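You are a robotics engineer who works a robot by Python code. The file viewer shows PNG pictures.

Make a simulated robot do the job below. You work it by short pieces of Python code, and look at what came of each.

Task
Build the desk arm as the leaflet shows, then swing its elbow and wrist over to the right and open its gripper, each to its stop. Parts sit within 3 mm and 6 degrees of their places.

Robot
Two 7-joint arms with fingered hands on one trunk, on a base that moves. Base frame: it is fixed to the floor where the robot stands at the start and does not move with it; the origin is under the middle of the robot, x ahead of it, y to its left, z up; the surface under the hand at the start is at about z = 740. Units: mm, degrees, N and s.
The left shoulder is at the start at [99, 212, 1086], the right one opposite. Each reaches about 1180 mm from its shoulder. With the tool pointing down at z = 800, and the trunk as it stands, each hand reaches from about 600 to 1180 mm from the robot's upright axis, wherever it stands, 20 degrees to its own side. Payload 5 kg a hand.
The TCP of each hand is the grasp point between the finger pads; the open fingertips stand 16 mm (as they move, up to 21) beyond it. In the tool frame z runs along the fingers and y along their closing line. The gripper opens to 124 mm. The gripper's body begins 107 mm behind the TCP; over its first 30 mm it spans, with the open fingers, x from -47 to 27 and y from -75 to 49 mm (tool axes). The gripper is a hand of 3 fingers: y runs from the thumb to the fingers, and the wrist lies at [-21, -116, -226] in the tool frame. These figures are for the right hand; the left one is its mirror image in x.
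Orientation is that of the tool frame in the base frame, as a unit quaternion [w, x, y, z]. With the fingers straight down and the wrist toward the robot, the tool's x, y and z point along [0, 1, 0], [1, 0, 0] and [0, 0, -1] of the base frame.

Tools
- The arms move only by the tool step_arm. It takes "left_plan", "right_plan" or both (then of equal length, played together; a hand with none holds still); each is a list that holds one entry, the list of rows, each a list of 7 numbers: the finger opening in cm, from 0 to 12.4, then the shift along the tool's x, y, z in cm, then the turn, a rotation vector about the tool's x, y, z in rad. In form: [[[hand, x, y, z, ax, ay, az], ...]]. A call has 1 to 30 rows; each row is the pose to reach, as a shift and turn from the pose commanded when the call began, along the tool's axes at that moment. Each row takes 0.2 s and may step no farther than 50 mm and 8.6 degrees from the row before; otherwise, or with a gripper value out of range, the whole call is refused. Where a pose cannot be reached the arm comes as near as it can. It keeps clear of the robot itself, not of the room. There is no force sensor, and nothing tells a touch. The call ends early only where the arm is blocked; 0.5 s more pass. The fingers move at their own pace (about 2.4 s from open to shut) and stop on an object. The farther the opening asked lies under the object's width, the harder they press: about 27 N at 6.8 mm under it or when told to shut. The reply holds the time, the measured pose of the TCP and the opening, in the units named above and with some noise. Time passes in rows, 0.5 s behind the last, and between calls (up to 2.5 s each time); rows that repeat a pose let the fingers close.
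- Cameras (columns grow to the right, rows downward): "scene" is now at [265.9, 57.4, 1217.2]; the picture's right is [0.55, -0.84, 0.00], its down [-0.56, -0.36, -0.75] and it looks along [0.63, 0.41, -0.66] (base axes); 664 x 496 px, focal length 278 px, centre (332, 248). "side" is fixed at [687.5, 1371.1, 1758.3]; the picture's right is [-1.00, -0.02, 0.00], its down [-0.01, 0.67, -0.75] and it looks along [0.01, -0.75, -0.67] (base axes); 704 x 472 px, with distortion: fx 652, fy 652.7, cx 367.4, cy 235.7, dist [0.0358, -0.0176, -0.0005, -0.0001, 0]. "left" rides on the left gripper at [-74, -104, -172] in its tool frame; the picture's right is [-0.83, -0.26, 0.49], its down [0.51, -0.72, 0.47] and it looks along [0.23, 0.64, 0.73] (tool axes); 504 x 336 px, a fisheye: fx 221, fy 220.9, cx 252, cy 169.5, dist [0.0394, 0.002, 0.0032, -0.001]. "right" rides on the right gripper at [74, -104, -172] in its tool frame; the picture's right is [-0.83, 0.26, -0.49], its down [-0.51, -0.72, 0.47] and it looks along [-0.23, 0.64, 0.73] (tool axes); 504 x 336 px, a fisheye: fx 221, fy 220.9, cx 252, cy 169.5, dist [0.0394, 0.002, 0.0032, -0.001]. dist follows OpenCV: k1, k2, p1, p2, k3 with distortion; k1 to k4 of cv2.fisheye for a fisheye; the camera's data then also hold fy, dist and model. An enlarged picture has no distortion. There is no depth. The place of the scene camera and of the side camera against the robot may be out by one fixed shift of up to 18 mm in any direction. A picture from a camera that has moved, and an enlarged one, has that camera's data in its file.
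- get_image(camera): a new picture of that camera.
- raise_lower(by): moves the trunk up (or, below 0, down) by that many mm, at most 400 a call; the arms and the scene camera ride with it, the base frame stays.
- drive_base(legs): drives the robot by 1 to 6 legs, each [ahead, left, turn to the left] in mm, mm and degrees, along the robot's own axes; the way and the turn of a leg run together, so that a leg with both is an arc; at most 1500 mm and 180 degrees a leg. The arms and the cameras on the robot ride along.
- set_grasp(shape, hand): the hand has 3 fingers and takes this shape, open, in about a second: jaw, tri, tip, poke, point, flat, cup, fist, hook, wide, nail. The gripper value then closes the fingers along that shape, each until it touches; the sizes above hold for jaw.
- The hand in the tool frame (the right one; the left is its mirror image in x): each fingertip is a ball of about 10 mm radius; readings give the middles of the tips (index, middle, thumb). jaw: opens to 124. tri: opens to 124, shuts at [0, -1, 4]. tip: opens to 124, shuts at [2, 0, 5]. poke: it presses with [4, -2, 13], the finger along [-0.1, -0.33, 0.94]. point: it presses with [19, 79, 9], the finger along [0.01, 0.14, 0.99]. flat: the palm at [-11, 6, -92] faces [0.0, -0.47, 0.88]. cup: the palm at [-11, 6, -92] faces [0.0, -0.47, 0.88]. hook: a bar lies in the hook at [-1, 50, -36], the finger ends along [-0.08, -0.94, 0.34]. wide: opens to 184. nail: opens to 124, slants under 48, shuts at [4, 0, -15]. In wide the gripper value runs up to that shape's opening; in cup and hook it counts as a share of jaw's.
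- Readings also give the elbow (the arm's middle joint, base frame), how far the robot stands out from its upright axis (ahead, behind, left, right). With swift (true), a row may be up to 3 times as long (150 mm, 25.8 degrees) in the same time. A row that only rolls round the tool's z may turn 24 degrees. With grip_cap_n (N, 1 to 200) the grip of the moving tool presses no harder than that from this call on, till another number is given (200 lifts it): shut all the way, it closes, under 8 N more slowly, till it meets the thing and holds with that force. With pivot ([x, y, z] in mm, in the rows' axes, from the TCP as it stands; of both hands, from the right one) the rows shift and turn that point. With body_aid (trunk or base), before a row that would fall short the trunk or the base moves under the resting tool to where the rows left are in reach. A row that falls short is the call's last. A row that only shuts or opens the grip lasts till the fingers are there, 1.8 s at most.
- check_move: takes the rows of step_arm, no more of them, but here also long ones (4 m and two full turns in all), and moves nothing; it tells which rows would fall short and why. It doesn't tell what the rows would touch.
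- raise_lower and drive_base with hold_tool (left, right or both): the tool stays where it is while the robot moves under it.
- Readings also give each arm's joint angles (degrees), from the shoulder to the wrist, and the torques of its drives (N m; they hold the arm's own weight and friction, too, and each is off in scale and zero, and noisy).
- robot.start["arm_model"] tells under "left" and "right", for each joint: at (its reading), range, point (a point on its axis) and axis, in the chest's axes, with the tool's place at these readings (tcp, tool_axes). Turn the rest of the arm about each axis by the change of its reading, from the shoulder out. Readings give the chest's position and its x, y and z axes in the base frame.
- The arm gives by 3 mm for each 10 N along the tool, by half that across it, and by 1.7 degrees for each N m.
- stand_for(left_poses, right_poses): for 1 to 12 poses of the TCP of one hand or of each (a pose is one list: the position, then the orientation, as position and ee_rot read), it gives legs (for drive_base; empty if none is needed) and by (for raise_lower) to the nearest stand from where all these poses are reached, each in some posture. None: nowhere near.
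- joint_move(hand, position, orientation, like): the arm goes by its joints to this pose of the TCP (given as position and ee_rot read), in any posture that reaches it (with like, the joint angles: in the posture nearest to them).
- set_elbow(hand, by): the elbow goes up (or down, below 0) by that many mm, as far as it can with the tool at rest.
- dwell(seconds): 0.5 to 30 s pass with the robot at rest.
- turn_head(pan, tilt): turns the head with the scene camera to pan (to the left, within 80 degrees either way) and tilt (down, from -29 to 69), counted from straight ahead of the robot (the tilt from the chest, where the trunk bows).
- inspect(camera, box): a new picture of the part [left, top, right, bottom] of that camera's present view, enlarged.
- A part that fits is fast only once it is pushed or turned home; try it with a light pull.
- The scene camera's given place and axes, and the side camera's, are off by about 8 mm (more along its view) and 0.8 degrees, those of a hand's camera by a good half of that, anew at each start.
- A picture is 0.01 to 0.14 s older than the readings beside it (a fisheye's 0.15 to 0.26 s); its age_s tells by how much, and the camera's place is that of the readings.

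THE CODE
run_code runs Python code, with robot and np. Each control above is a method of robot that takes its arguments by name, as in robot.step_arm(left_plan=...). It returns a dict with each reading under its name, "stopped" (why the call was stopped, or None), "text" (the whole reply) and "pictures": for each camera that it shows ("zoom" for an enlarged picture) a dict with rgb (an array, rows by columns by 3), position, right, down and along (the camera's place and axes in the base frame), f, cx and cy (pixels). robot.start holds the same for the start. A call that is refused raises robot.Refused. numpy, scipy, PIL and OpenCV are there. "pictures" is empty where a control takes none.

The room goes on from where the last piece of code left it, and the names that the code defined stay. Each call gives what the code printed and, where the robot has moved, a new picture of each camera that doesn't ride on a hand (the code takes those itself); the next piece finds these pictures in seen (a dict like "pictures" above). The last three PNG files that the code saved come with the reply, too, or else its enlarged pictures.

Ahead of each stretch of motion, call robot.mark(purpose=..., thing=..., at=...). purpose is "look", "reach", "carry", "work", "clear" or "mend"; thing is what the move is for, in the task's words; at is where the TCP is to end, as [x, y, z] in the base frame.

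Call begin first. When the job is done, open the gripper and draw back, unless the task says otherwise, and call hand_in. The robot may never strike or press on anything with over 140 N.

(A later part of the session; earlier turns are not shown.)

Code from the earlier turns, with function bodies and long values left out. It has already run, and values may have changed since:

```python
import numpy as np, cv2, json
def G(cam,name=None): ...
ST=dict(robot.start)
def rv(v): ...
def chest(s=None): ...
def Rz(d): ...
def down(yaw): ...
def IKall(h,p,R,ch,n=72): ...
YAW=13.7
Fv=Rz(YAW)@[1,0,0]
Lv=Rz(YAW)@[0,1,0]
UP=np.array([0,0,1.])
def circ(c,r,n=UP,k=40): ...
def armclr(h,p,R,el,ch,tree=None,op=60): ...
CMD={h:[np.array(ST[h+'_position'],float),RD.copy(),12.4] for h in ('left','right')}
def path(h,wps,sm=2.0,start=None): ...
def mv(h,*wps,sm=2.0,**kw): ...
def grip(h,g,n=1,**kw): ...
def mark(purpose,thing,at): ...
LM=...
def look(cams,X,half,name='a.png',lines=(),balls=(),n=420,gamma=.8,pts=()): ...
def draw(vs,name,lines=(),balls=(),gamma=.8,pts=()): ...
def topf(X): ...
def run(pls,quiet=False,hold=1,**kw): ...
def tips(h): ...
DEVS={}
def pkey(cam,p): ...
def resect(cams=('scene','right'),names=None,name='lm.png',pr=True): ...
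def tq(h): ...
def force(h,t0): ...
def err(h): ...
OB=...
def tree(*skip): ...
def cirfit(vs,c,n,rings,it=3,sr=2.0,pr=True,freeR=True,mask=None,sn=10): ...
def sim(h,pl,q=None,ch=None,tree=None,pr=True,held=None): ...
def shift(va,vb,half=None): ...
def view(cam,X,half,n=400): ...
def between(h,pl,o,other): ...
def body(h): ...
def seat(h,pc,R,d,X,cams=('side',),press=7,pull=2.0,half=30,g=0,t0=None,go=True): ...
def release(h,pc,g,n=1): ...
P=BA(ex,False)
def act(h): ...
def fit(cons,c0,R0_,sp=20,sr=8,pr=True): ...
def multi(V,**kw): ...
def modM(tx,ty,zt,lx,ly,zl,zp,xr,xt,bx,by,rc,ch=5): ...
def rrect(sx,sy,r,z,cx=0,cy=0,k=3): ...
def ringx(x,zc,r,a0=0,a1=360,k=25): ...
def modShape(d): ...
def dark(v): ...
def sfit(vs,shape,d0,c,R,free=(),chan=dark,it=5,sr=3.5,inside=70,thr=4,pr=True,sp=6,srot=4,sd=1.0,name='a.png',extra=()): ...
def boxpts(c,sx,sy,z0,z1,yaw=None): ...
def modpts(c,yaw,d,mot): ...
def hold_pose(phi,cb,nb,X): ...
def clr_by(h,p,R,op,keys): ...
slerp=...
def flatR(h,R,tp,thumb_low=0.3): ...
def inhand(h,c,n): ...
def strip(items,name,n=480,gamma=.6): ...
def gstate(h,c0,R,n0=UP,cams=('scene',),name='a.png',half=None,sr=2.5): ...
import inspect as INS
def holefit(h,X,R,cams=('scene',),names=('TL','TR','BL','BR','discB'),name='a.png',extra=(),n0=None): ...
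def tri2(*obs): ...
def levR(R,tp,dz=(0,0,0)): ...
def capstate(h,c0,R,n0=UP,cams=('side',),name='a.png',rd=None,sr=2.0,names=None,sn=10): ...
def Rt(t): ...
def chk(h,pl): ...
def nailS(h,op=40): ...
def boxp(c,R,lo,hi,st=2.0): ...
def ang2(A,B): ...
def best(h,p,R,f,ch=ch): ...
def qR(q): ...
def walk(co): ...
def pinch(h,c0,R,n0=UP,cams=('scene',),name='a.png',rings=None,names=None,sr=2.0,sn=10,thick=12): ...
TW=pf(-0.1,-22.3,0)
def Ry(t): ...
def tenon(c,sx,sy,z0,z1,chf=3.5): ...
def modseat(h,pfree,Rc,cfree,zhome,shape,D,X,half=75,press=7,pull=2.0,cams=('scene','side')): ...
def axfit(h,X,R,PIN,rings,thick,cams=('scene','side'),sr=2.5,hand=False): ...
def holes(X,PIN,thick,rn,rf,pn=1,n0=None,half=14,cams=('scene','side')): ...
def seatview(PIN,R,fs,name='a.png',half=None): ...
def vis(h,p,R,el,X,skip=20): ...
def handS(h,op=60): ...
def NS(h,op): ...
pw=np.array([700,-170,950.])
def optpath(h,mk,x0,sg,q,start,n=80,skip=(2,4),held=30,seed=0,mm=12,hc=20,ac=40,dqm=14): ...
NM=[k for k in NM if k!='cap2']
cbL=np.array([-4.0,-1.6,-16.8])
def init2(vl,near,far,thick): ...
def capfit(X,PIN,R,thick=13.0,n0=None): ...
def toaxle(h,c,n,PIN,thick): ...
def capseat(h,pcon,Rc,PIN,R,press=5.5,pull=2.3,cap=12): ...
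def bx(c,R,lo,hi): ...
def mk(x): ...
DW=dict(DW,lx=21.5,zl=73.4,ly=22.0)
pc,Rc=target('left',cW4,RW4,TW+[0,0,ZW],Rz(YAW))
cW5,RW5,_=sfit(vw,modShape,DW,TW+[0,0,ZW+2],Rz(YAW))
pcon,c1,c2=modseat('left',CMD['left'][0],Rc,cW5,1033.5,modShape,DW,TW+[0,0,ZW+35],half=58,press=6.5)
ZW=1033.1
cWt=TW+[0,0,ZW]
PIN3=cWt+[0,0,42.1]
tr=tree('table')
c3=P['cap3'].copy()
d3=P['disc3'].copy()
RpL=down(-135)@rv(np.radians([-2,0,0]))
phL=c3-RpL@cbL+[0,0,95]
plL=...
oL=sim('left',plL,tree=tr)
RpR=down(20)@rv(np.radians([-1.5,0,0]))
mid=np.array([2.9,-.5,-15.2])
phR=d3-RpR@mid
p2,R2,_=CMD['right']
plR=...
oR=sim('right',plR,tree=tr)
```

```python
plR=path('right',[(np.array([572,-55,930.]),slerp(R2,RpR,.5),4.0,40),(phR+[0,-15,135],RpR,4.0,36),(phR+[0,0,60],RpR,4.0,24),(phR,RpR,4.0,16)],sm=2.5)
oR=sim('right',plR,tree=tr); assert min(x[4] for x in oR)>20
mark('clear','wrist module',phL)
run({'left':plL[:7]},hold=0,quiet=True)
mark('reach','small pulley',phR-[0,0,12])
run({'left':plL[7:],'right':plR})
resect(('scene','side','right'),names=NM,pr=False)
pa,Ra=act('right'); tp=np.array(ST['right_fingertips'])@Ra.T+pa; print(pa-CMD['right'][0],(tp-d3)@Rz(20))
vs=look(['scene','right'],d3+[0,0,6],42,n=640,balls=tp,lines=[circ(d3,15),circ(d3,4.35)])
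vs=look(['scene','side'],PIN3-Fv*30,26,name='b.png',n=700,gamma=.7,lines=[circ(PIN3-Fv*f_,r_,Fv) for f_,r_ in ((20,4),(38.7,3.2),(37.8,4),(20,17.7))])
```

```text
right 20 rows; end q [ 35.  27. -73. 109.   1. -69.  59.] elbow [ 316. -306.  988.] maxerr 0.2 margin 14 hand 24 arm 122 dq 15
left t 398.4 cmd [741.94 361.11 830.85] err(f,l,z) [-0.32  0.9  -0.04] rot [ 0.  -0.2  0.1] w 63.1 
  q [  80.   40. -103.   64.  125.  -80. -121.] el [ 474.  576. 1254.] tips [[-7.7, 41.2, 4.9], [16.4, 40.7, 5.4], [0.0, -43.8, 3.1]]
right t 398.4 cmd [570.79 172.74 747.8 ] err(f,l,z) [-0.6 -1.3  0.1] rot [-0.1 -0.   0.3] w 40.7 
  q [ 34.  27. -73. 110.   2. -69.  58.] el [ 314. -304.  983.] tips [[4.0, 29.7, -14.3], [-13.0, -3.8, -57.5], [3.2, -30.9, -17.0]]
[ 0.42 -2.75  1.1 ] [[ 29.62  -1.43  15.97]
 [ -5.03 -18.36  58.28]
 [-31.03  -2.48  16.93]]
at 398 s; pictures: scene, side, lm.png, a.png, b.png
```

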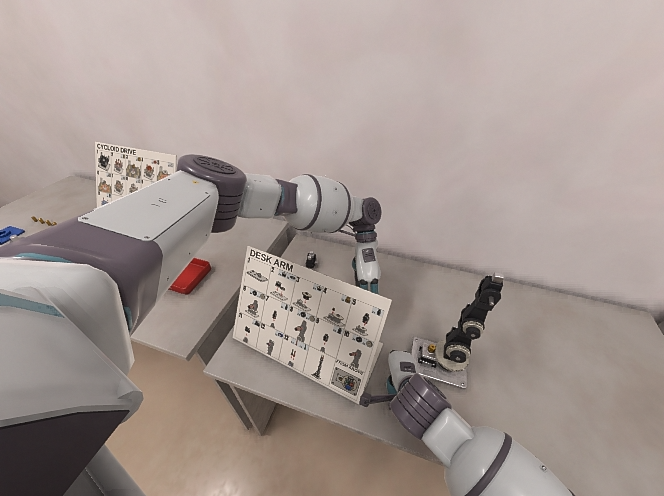

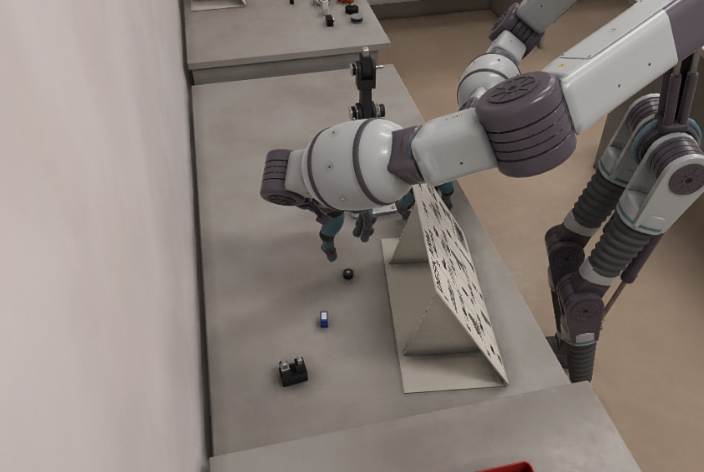

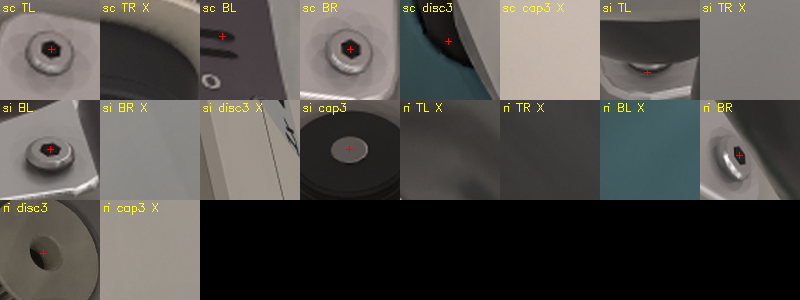

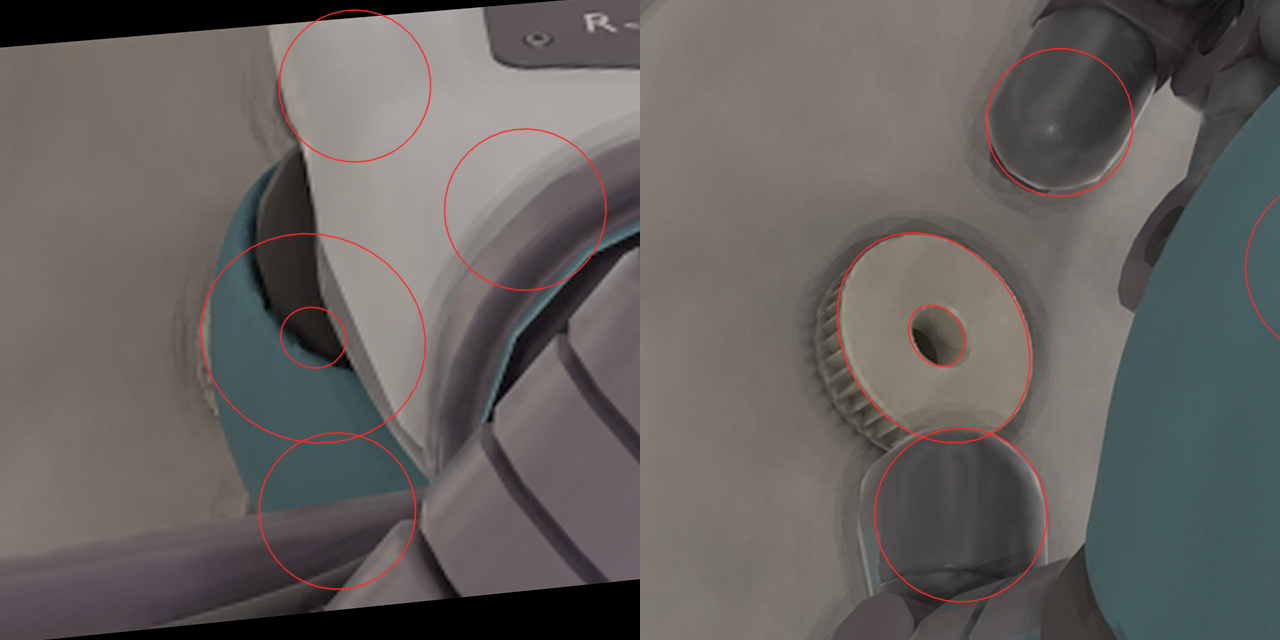

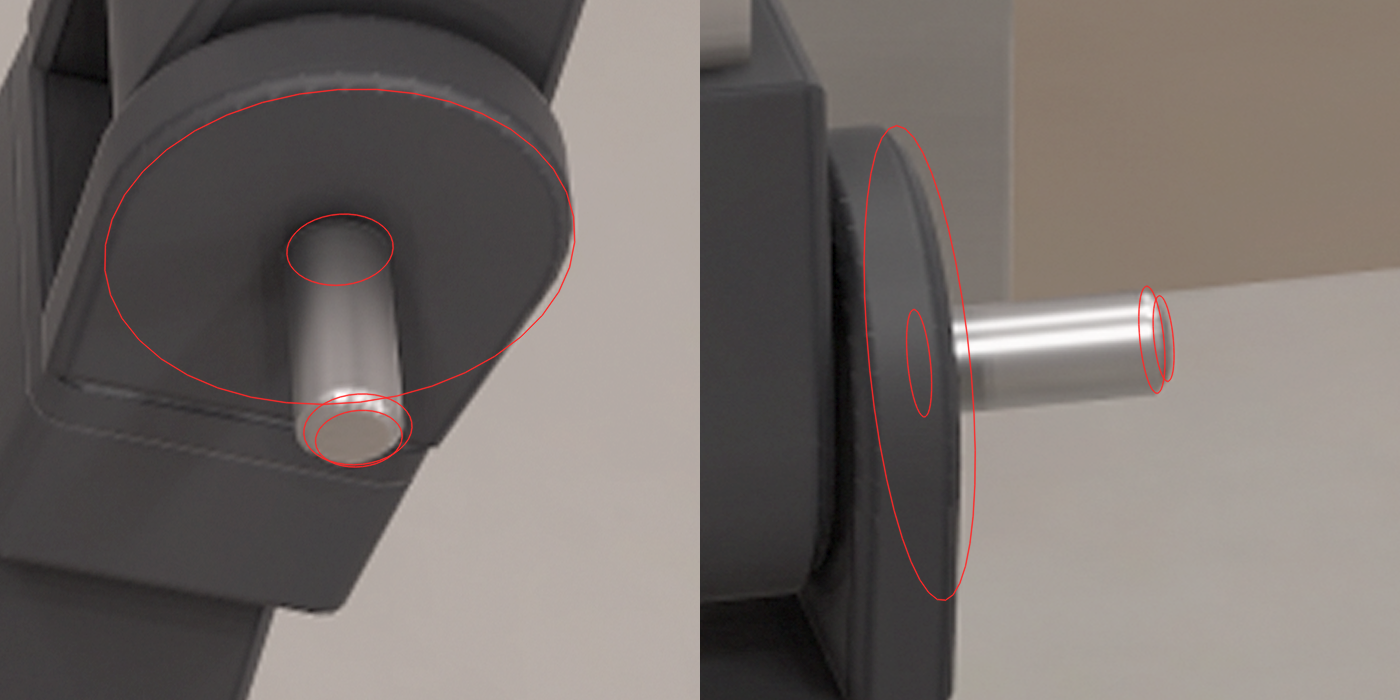

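```python
for c_ in ('scene','side'): DEVS.pop(pkey(c_,G(c_)),None)
pg=CMD['right'][0]+Rz(20)@np.array([.7,1.9,0])+[0,0,-14.0]
mv('right',(pg+[0,0,6],RpR,4.0,6),(pg,RpR,4.0,4),sm=1,hold=0,quiet=True)
grip('right',0,n=4,hold=0,grip_cap_n=5)
assert 18<ST['right_gripper_width']<31
LM.pop('disc3'); NM=[k for k in NM if k!='disc3']
mark('carry','small pulley',PIN3-Fv*20)
mv('right',(pg+[0,0,4],None,0,3),(pg+[0,0,16],None,0,7),sm=1)
pa,Ra=act('right'); tp=np.array(ST['right_fingertips'])@Ra.T+pa; X=pa+Ra@np.array([3.2,-.8,-11.8])
vs=look(['right','scene'],X,32,n=640,balls=tp,lines=[circ(X,15),circ(X,4.35),circ(X-[0,0,8.7],15)])
```

```text
right t 400.8 cmd [570.8  174.77 733.8 ] err(f,l,z) [-0.36 -1.29  1.7 ] rot [-0.  -0.1  0.3] w 26.3 
  q [ 34.  26. -73. 108.   1. -68.  58.] el [ 314. -304.  982.] tips [[5.1, 20.9, -15.1], [-12.6, -5.0, -57.9], [2.5, -25.4, -17.4]]
right t 402.4 cmd [570.8  174.77 749.8 ] err(f,l,z) [-0.45 -1.14 -0.26] rot [-0.2  0.1  0.3] w 23.2 
  q [ 34.  26. -73. 110.   1. -70.  58.] el [ 313. -304.  984.] tips [[5.2, 21.1, -14.3], [-13.0, -3.9, -65.4], [3.1, -24.1, -15.5]]
at 402 s; pictures: scene, side, a.png
```

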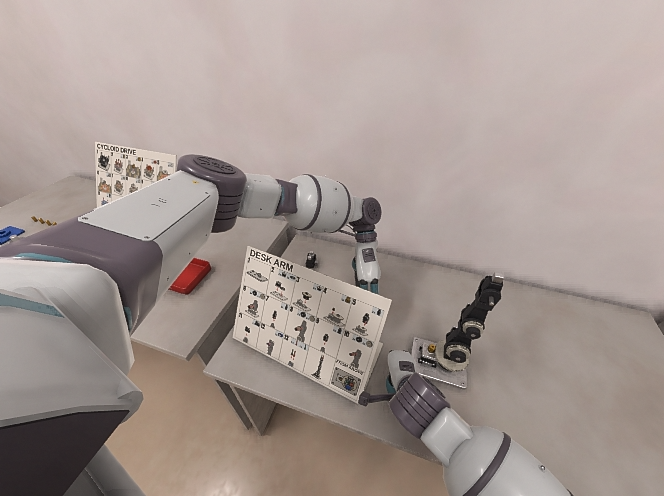

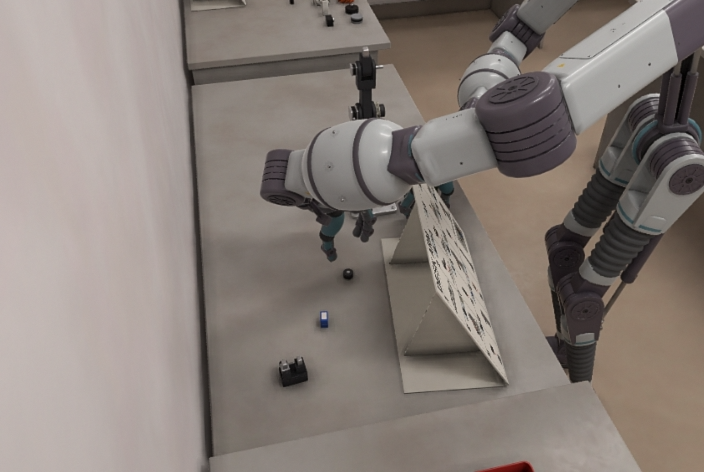

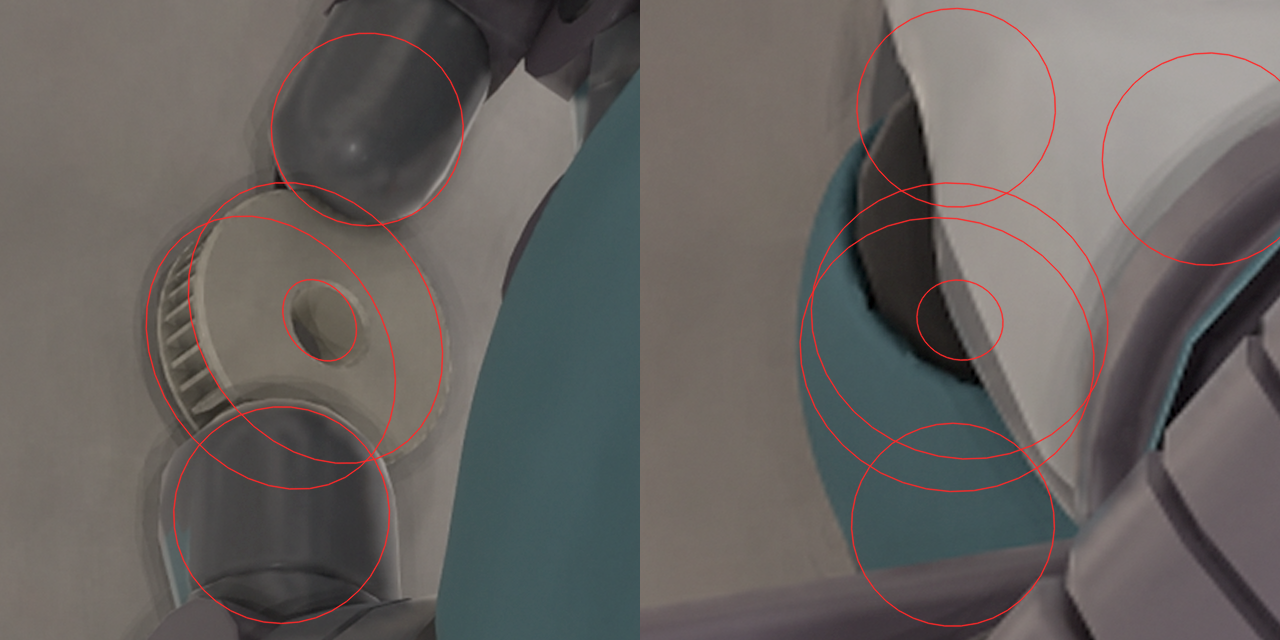

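```python
cb=np.array([2.8,-1.4,-11.5]); nb=np.array([0,0.01,-1.])
p2,R2,_=CMD['right']; pe,Re=hold_pose(168,cb,nb,PIN3-Fv*55)
def mk(x): return [(p2+[0,-5,70],R2,0,24),(x[:3],rv(x[4:7])@slerp(R2,Re,x[3]),0,30,7),(pe+Fv*x[7]+Lv*x[8]+UP*x[9],slerp(R2,Re,min(x[10],1)),0,24,6.5),(pe,Re,0,10)]
pl,x=optpath('right',mk,[600,100,950,.45,0,0,0,-18,5,-12,.95],np.array([12,15,20,.08,.08,.08,.08,4,8,8,.04]),None,None,skip=(2,4),hc=18,n=50,mm=10)
o=sim('right',pl,tree=tr,held=30); print([int(a[4]) for a in o]); print([int(a[0][5]) for a in o]); chk('right',pl); print(between('right',pl,o,body('left')))
assert min(a[4] for a in o[:-4])>12 and min(a[3] for a in o)>4
run({'right':pl[:4]},hold=0,quiet=True); assert ST['right_gripper_width']>20
run({'right':pl[4:]})
resect(('scene','side'),names=['TL','BL','cap3','BR'])
vl=[view(c_,PIN3-Fv*47,27,640) for c_ in ('scene','side')]
draw(vl,'a.png',[np.array([PIN3-Fv*20,PIN3-Fv*65]),circ(PIN3-Fv*38.7,3.2,Fv)],gamma=.7)
```

```text
[602.71 102.48 925.9    0.44   0.09  -0.09   0.06  -7.3    7.32  -6.98
   0.92] m 11 hand 31 arm 126 err 0.2 dq 5 rows 24 [ 67.  59. -95. 131. -41. -26.   3.]
right 24 rows; end q [ 67.  59. -95. 131. -41. -26.   3.] elbow [ 345. -512. 1233.] maxerr 0.2 margin 11 hand 15 arm 126 dq 5
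[27, 29, 31, 30, 32, 35, 39, 46, 51, 56, 63, 70, 70, 62, 53, 47, 43, 44, 47, 31, 20, 16, 14, 14]
[-70, -71, -74, -75, -76, -75, -73, -71, -69, -67, -64, -60, -58, -56, -53, -51, -48, -45, -42, -39, -35, -30, -26, -25]
every row is in reach
right fingertips at the last pose, as now bent (base frame): [[647.0, 74.0, 1068.0], [603.0, 41.0, 1091.0], [656.0, 32.0, 1079.0]]
122.42990726683692
right t 408.2 cmd [ 665.17   58.91 1077.62] err(f,l,z) [0.02 0.07 0.33] rot [ 0.4 -0.   0.4] w 22.9 
  q [ 67.  59. -94. 131. -41. -25.   3.] el [ 343. -513. 1231.] tips [[5.2, 21.1, -14.3], [-13.0, -3.9, -65.4], [3.1, -24.1, -15.5]]
scene dev [-0.04 -0.01 -0.06 -0.   -0.01  0.01] {'TL': 0.1, 'BL': 0.1, 'BR': 0.2}
side dev [ 0.05 -0.02  0.03  0.01  0.   -0.03] {'BL': 0.2, 'cap3': 0.2}
at 408 s; pictures: scene, side, lm.png, a.png
```

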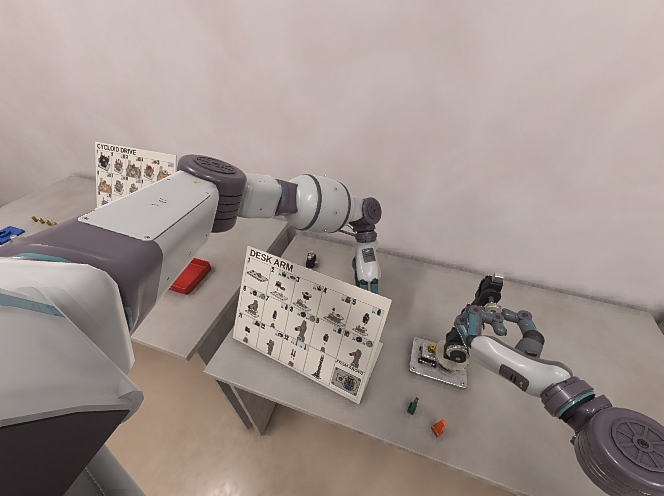

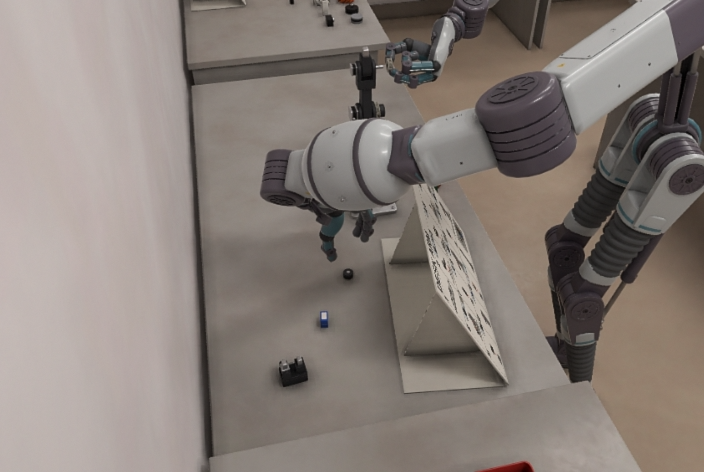

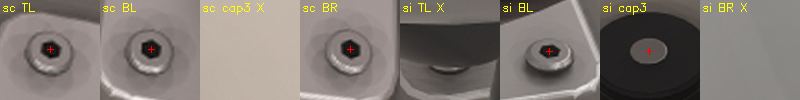

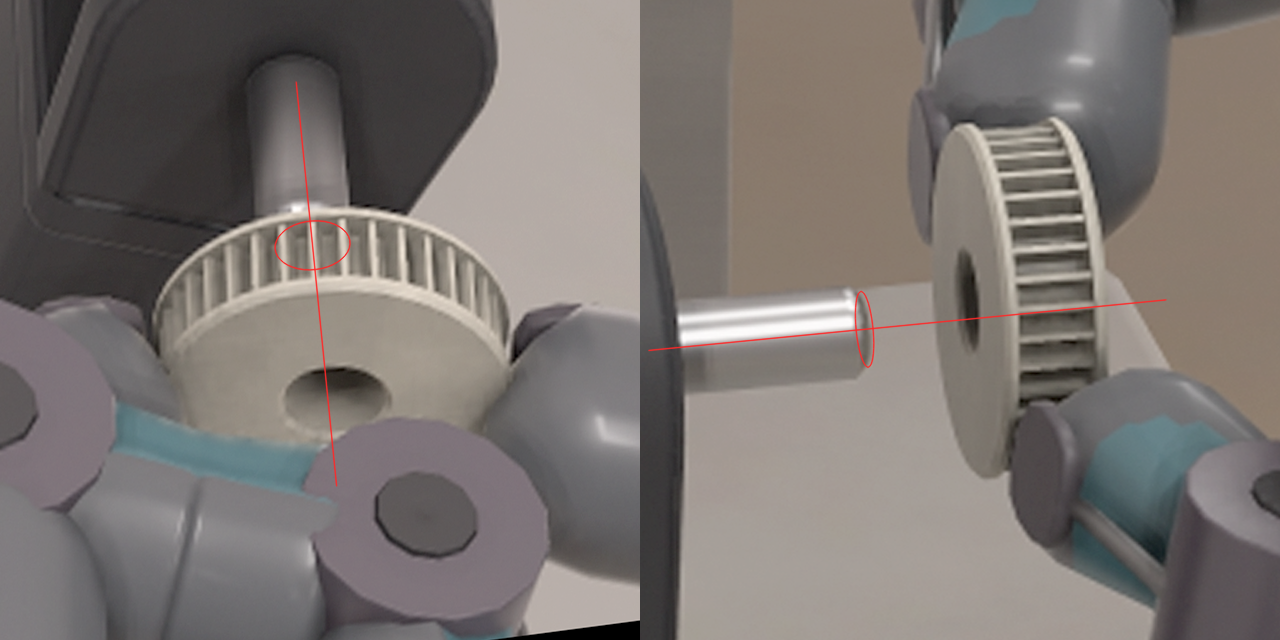

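```python
X=init2(vl,(337,398),(328,301),8.7); print(X, topf(X)-topf(PIN3))
c=holes(X,PIN3,8.7,4.4,4.7)
```

```text
init [-0.06  0.06 -0.08]
[ 653.12   53.48 1076.66] [-56.52  -0.3    1.46]
near [-56.42  -0.26   1.06] far [-47.72  -0.26   1.06]
at 408 s; pictures: a.png
```

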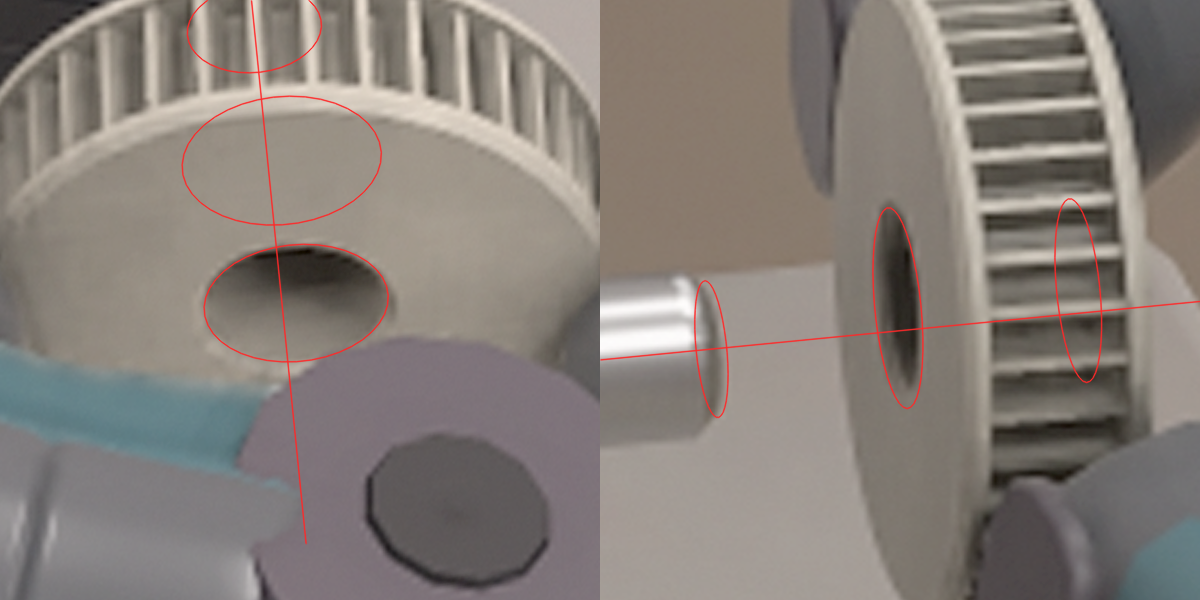

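```python
vl=[view('scene',c+Fv*6,24,700),view('side',c+Fv*10,24,700)]
def msk(v,Y): return False
c2,n2,L=cirfit(vl,c,-Fv,[(15,0,-1),(15,-8.7,1)],sr=1.2,it=4,sn=5)
draw(vl,'a.png',L+[circ(c,4.4,Fv),circ(c+8.7*Fv,4.7,Fv),np.array([PIN3-Fv*20,PIN3-Fv*70]),circ(PIN3-Fv*38.7,3.2,Fv),circ(PIN3-Fv*38,4,Fv)],gamma=.7)
```

```text
circle [ 652.96   53.03 1075.99] plate [ -56.88  -23.   1075.99] normal(f,l,z) [-1.0, 0.005, 0.014] r [15.49 14.88] inliers 72 / 83 sd [0.05 0.1  0.14 0.21 0.32]
at 408 s; pictures: a.png
```

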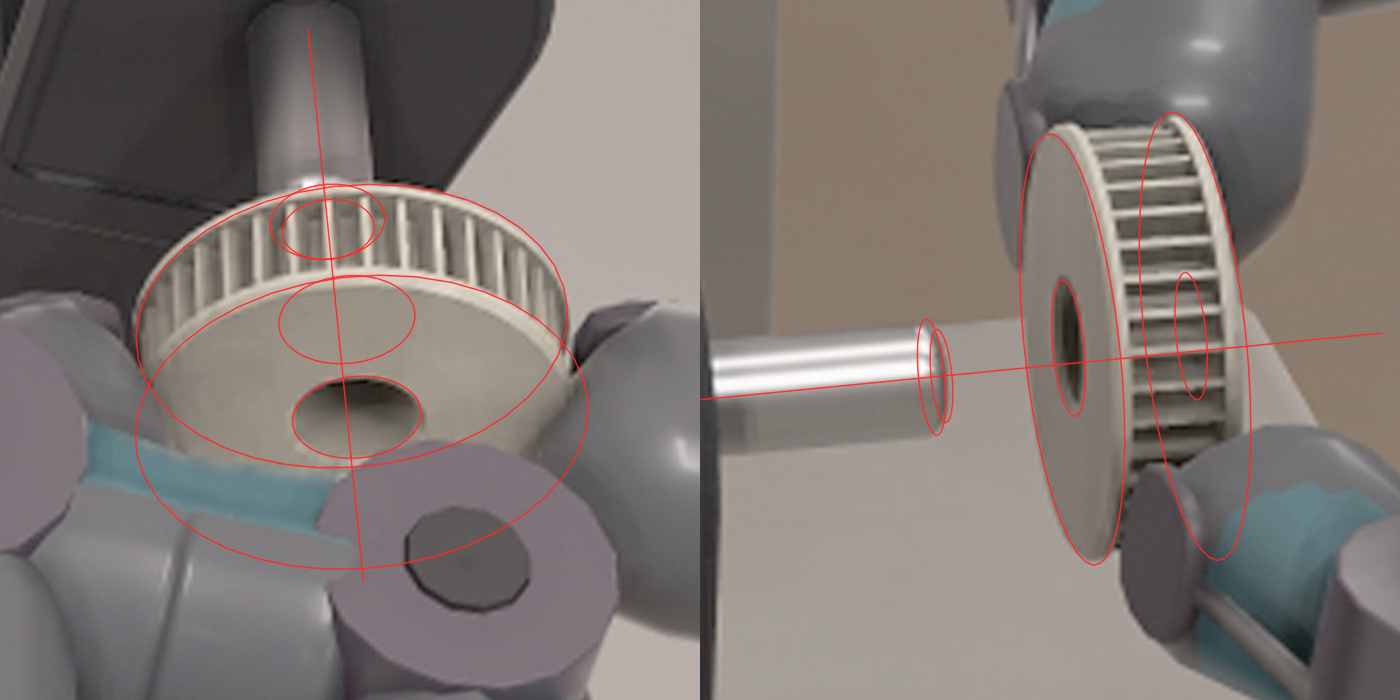

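```python
PIN3=PIN3+.45*Lv
h='right'; pc,Rc,fn=toaxle(h,c,-Fv,PIN3,8.7); print(pc-CMD[h][0],fn)
phome=pc+Fv*(-29-fn)
mark('carry','small pulley',phome)
t0=tq(h)
mv(h,(pc+Fv*4,Rc,0,4),(pc+Fv*14.5,Rc,0,3.5),sm=1,quiet=True); print(err(h),force(h,t0),ST[h+'_gripper_width'])
vl=seatview(PIN3,15,(-fn-14.5-8.7,-fn-14.5))
```

```text
[-0.17  0.69 -1.06] -56.41798358882511
[-0.27 -0.38  0.18] [ 3.15  1.97 -0.14] 22.9
at 410 s; pictures: scene, side, a.png
```

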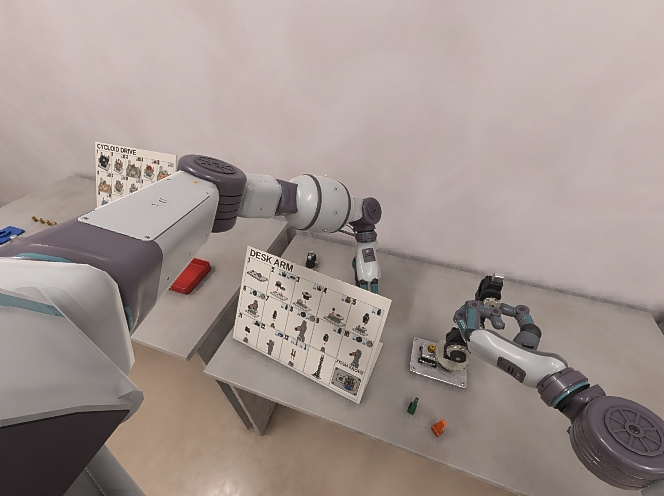

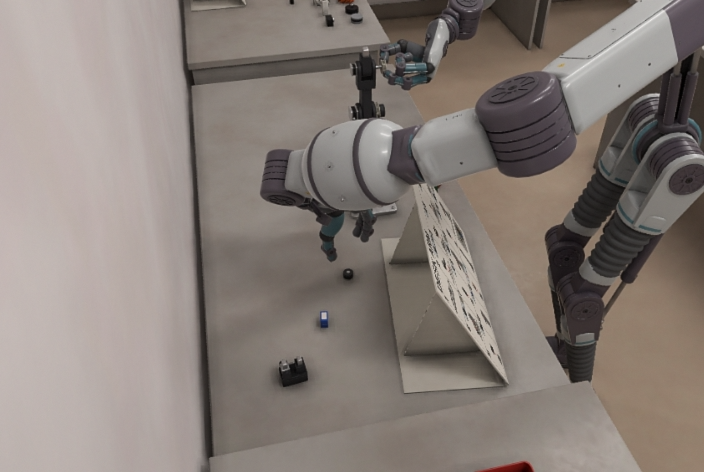

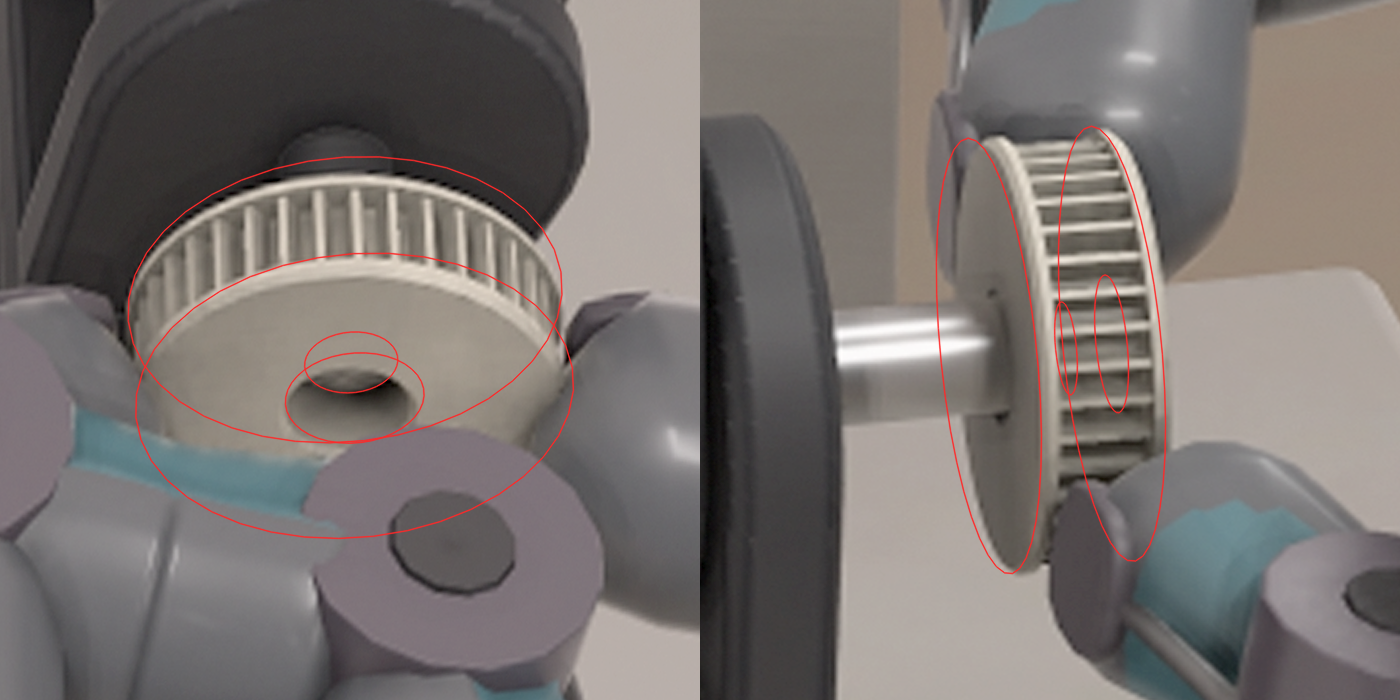

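```python
mark('work','small pulley',phome)
mv(h,(phome+Fv*.5,Rc,0,4),(phome+Fv*5,Rc,0,2.5),sm=1,quiet=True,grip_cap_n=10); print('press',err(h),force(h,t0),ST[h+'_gripper_width'])
va=seatview(PIN3,15,(20.3,29),'b.png')
mv(h,(phome-Fv*1.8,Rc,0,3),sm=1,quiet=True); print('pull',err(h),force(h,t0),ST[h+'_gripper_width'])
vb=seatview(PIN3,15,(20.3,29),'a.png')
```

```text
press [-2.55  0.07 -0.18] [6.57 0.93 0.08] 22.7
pull [0.53 0.19 0.21] [ 1.65  2.69 -1.3 ] 22.4
at 413 s; pictures: scene, side, b.png, a.png
```

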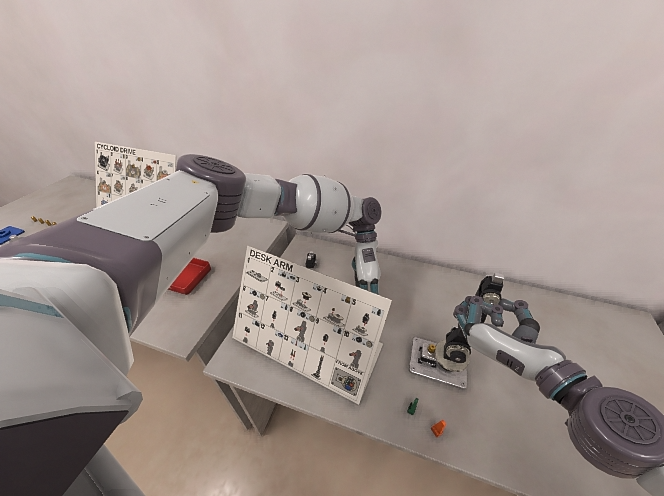

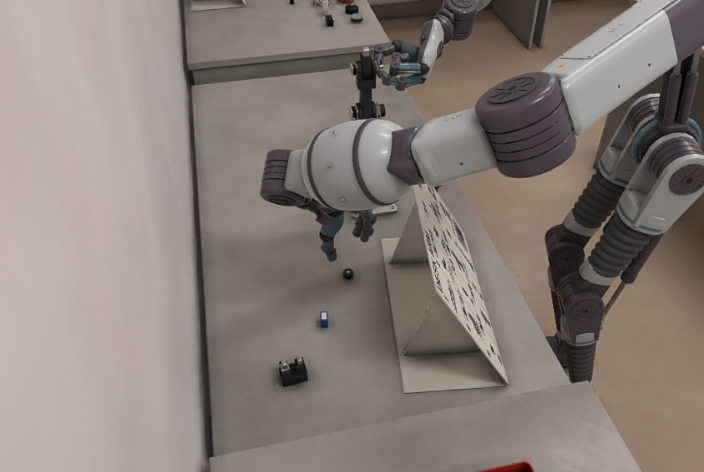

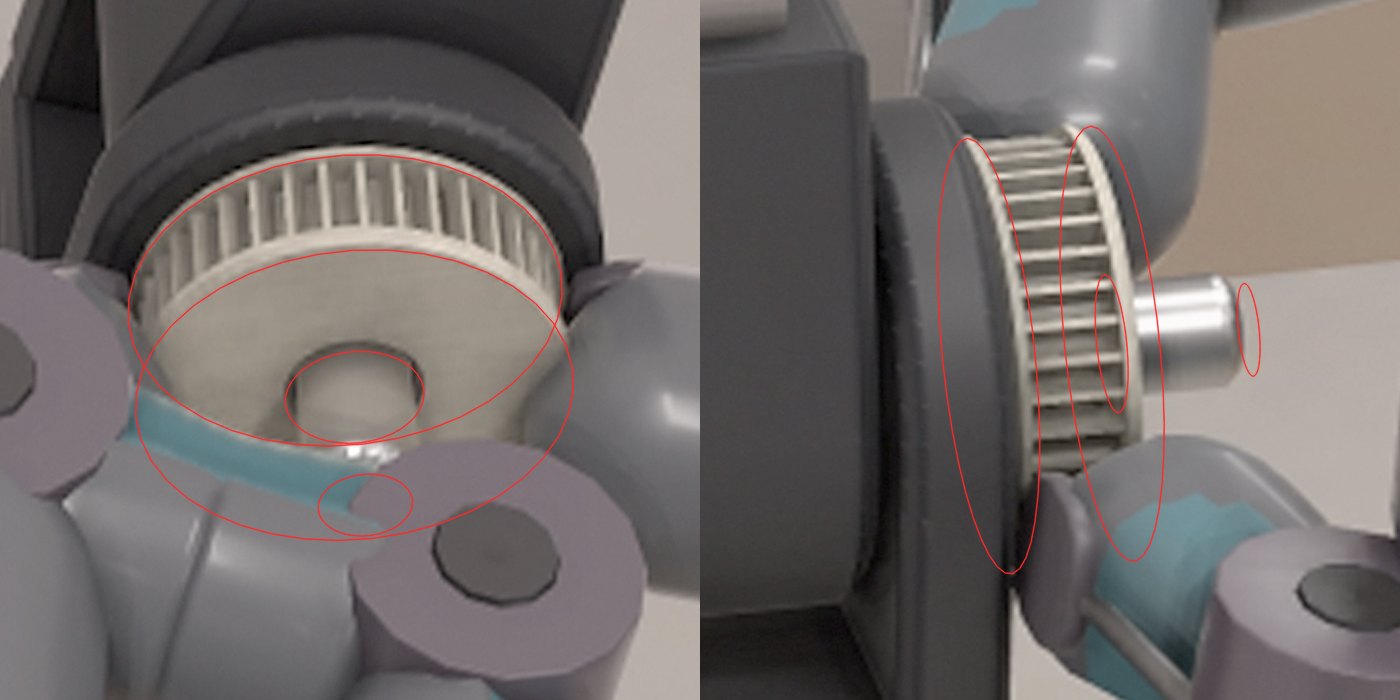

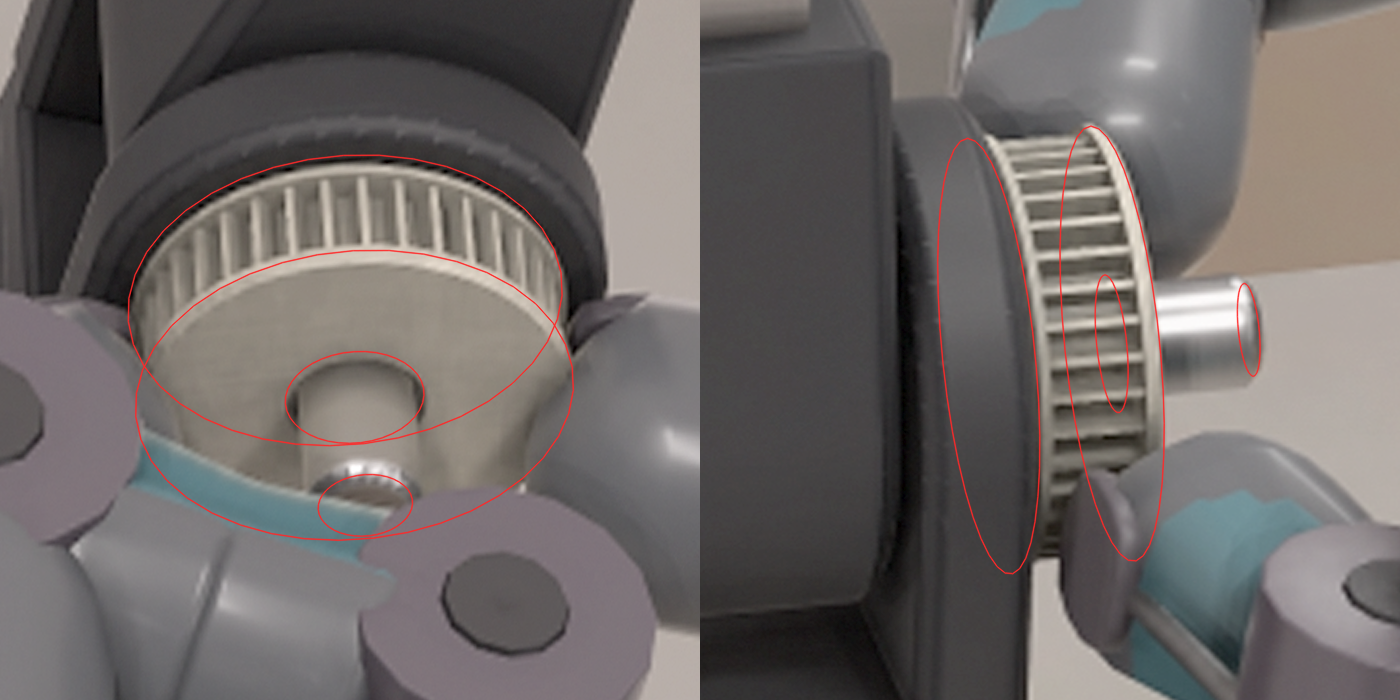

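```python
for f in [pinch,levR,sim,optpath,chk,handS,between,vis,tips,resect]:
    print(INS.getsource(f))
h='right'
p0,R0_,_=CMD[h]
plR=path(h,[(p0-Fv*24,R0_,4.5,10),(p0-Fv*45-Lv*90+[0,0,-20],slerp(R0_,down(70),.15),4.5,35),(pw,down(70),4.5,40)],sm=2,start=(p0,R0_,4.5))
S=sim(h,plR,None,tree('table'))
np.set_printoptions(linewidth=200)
for s in S: print(s)
```

```text
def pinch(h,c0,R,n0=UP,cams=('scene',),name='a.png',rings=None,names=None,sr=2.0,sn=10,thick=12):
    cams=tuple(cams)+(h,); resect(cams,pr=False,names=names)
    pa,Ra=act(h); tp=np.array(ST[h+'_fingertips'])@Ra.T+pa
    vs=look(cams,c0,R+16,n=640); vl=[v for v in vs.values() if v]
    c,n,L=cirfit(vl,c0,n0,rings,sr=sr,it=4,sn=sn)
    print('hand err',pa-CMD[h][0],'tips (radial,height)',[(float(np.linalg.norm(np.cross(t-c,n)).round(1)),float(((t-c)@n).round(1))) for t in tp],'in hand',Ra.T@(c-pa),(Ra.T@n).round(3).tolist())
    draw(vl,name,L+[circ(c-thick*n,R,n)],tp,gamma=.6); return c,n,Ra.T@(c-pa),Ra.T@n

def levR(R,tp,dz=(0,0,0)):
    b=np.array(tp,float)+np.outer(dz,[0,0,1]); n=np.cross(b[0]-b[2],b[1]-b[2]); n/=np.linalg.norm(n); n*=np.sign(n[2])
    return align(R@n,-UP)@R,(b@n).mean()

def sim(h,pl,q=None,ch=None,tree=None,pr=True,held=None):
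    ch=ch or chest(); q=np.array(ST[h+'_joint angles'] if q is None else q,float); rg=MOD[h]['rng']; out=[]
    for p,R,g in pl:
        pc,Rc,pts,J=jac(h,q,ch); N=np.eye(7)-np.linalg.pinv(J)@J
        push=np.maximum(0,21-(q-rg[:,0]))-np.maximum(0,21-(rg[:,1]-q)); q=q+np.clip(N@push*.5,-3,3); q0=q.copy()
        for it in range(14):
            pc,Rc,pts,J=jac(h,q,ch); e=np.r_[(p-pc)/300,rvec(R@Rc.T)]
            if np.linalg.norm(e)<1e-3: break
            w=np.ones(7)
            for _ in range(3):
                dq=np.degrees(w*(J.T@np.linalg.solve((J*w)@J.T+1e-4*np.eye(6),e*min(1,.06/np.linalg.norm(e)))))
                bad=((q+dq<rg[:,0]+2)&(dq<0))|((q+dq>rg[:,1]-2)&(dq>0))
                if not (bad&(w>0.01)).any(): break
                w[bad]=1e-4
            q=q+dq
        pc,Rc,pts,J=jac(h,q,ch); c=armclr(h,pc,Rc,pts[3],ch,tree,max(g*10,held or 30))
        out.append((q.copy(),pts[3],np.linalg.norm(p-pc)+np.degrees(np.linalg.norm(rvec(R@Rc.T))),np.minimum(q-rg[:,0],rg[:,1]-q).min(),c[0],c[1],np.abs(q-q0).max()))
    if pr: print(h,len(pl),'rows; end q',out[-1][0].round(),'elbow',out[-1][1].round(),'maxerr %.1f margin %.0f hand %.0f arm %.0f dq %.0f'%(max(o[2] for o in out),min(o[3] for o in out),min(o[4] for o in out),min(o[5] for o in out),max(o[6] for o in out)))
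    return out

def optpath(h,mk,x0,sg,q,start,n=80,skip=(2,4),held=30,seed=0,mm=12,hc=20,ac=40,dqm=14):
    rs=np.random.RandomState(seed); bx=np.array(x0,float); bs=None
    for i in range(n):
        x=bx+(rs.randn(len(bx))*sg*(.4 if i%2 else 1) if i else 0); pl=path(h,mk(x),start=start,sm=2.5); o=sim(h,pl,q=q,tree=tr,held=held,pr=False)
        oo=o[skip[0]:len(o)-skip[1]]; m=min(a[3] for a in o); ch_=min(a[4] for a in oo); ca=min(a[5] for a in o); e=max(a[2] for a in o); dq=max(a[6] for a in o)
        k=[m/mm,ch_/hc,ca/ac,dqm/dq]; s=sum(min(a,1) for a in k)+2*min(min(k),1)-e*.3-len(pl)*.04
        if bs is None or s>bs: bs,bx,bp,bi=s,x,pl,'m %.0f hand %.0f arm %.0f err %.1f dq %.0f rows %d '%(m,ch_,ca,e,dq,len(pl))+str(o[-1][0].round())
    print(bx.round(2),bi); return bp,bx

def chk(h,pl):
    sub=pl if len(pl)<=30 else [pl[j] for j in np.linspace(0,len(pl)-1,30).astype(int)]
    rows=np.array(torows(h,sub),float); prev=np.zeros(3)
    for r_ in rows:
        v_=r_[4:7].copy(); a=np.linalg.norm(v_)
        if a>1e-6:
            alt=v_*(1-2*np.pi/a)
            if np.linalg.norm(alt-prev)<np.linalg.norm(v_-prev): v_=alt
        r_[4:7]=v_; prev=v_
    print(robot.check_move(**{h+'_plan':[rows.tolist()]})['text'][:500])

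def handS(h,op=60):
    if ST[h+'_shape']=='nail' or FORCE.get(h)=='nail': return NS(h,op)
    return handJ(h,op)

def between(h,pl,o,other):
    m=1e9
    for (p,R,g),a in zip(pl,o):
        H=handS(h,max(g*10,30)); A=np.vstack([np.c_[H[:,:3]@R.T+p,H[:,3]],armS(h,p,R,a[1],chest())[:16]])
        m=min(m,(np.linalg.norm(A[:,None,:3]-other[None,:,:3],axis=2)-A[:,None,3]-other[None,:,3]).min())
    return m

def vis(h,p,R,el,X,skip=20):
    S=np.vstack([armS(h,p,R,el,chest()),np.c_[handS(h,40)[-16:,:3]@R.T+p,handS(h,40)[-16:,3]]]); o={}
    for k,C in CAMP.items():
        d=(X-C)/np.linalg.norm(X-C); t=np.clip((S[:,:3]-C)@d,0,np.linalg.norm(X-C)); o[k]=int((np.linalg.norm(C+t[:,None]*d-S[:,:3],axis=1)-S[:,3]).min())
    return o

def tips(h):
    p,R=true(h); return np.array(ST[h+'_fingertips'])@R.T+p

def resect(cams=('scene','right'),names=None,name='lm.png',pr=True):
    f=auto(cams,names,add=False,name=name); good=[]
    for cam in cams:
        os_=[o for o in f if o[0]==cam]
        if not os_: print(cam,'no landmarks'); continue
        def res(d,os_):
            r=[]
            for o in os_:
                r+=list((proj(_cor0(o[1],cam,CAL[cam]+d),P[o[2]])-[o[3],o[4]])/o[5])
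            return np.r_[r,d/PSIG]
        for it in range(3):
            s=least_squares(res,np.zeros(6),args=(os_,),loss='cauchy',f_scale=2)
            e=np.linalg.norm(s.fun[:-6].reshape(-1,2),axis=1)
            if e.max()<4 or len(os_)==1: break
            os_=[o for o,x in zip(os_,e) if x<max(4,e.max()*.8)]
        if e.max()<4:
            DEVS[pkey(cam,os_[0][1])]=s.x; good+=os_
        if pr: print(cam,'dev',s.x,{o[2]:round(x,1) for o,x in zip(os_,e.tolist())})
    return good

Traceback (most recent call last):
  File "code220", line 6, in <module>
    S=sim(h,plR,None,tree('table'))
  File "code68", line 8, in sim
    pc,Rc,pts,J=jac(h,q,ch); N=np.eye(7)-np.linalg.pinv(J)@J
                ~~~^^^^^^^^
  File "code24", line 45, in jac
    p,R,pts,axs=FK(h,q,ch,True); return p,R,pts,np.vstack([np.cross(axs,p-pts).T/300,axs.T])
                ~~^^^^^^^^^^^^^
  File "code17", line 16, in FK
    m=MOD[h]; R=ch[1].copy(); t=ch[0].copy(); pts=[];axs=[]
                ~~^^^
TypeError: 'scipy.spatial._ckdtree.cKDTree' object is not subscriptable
at 413 s; pictures: none, as the robot has not moved
```

```python
h='right'
S=sim(h,plR,tree=tr); print([int(s[4]) for s in S])
chk(h,plR)
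FORCE={'left':'nail'}
print(CMD['left'][0],c3)
pL=CMD['left'][0]
o=sim('left',[(pL,RpL,12.4)],tree=tr)
phov=c3-RpL@np.array([-3.5,-1.2,-17.3])+[0,0,24]; print(phov)
plL=path('left',[(phov,RpL,3.4,14)],start=(pL,RpL,3.4)); o=sim('left',plL,tree=tr); print([int(s[4]) for s in o])
print(OB.keys())
```

```text
right 19 rows; end q [ 107.   59. -127.  103.  121.  -31.  -52.] elbow [ 375. -519. 1396.] maxerr 0.2 margin 2 hand 7 arm 185 dq 38
[6, 12, 18, 13, 20, 35, 48, 56, 62, 67, 75, 81, 87, 96, 106, 115, 126, 136, 139]
every row is in reach
right fingertips at the last pose, as now bent (base frame): [[703.0, -149.0, 965.0], [713.0, -177.0, 1021.0], [690.0, -191.0, 966.0]]
[741.94 361.11 830.85] [740.65 365.48 752.58]
left 1 rows; end q [  81.   40. -103.   64.  125.  -80. -121.] elbow [ 477.  578. 1253.] maxerr 0.0 margin 35 hand 43 arm 79 dq 0
[741.85 361.73 759.33]
left 8 rows; end q [  75.   35. -103.   55.  125.  -78. -126.] elbow [ 483.  546. 1212.] maxerr 0.2 margin 35 hand 47 arm 33 dq 2
[70, 67, 63, 58, 54, 50, 47, 46]
dict_keys(['leaf', 'palm', 'tt', 'green', 'orange', 'motor', 'servo', 'wall', 'tower', 'table', 'next', 'disc1', 'elbT', 'disc2', 'wrT'])
at 413 s; pictures: scene, side
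```

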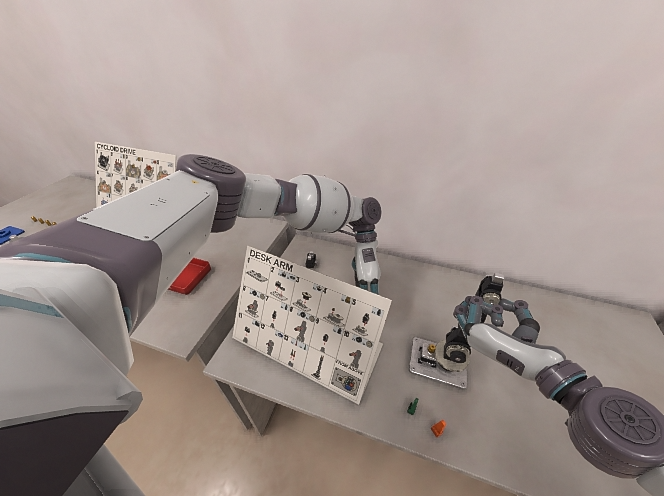

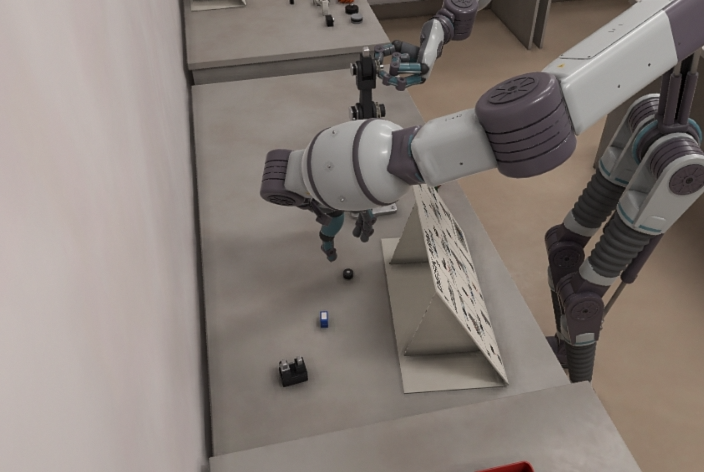

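```python
from PIL import Image
vs=[view('scene',np.array([542.6,109.3,775]),50,600),view('scene',np.array([528.5,43.3,775]),50,600)]
draw(vs,'a.png',gamma=.7)
z=robot.inspect(camera='scene',box=[232,312,302,370])['pictures']['zoom']; Image.fromarray(z['rgb']).resize((1260,1044),Image.LANCZOS).save('b.png')
z=robot.inspect(camera='scene',box=[275,338,372,402])['pictures']['zoom']; Image.fromarray(z['rgb']).resize((1455,960),Image.LANCZOS).save('c.png')
import glob,os; print(sorted(glob.glob('*.png')))
```

```text
['a.png', 'b.png', 'c.png', 'd.png', 'lm.png', 'lm2.png', 'r.png', 's.png', 't.png']
at 413 s; pictures: a.png, b.png, c.png
```

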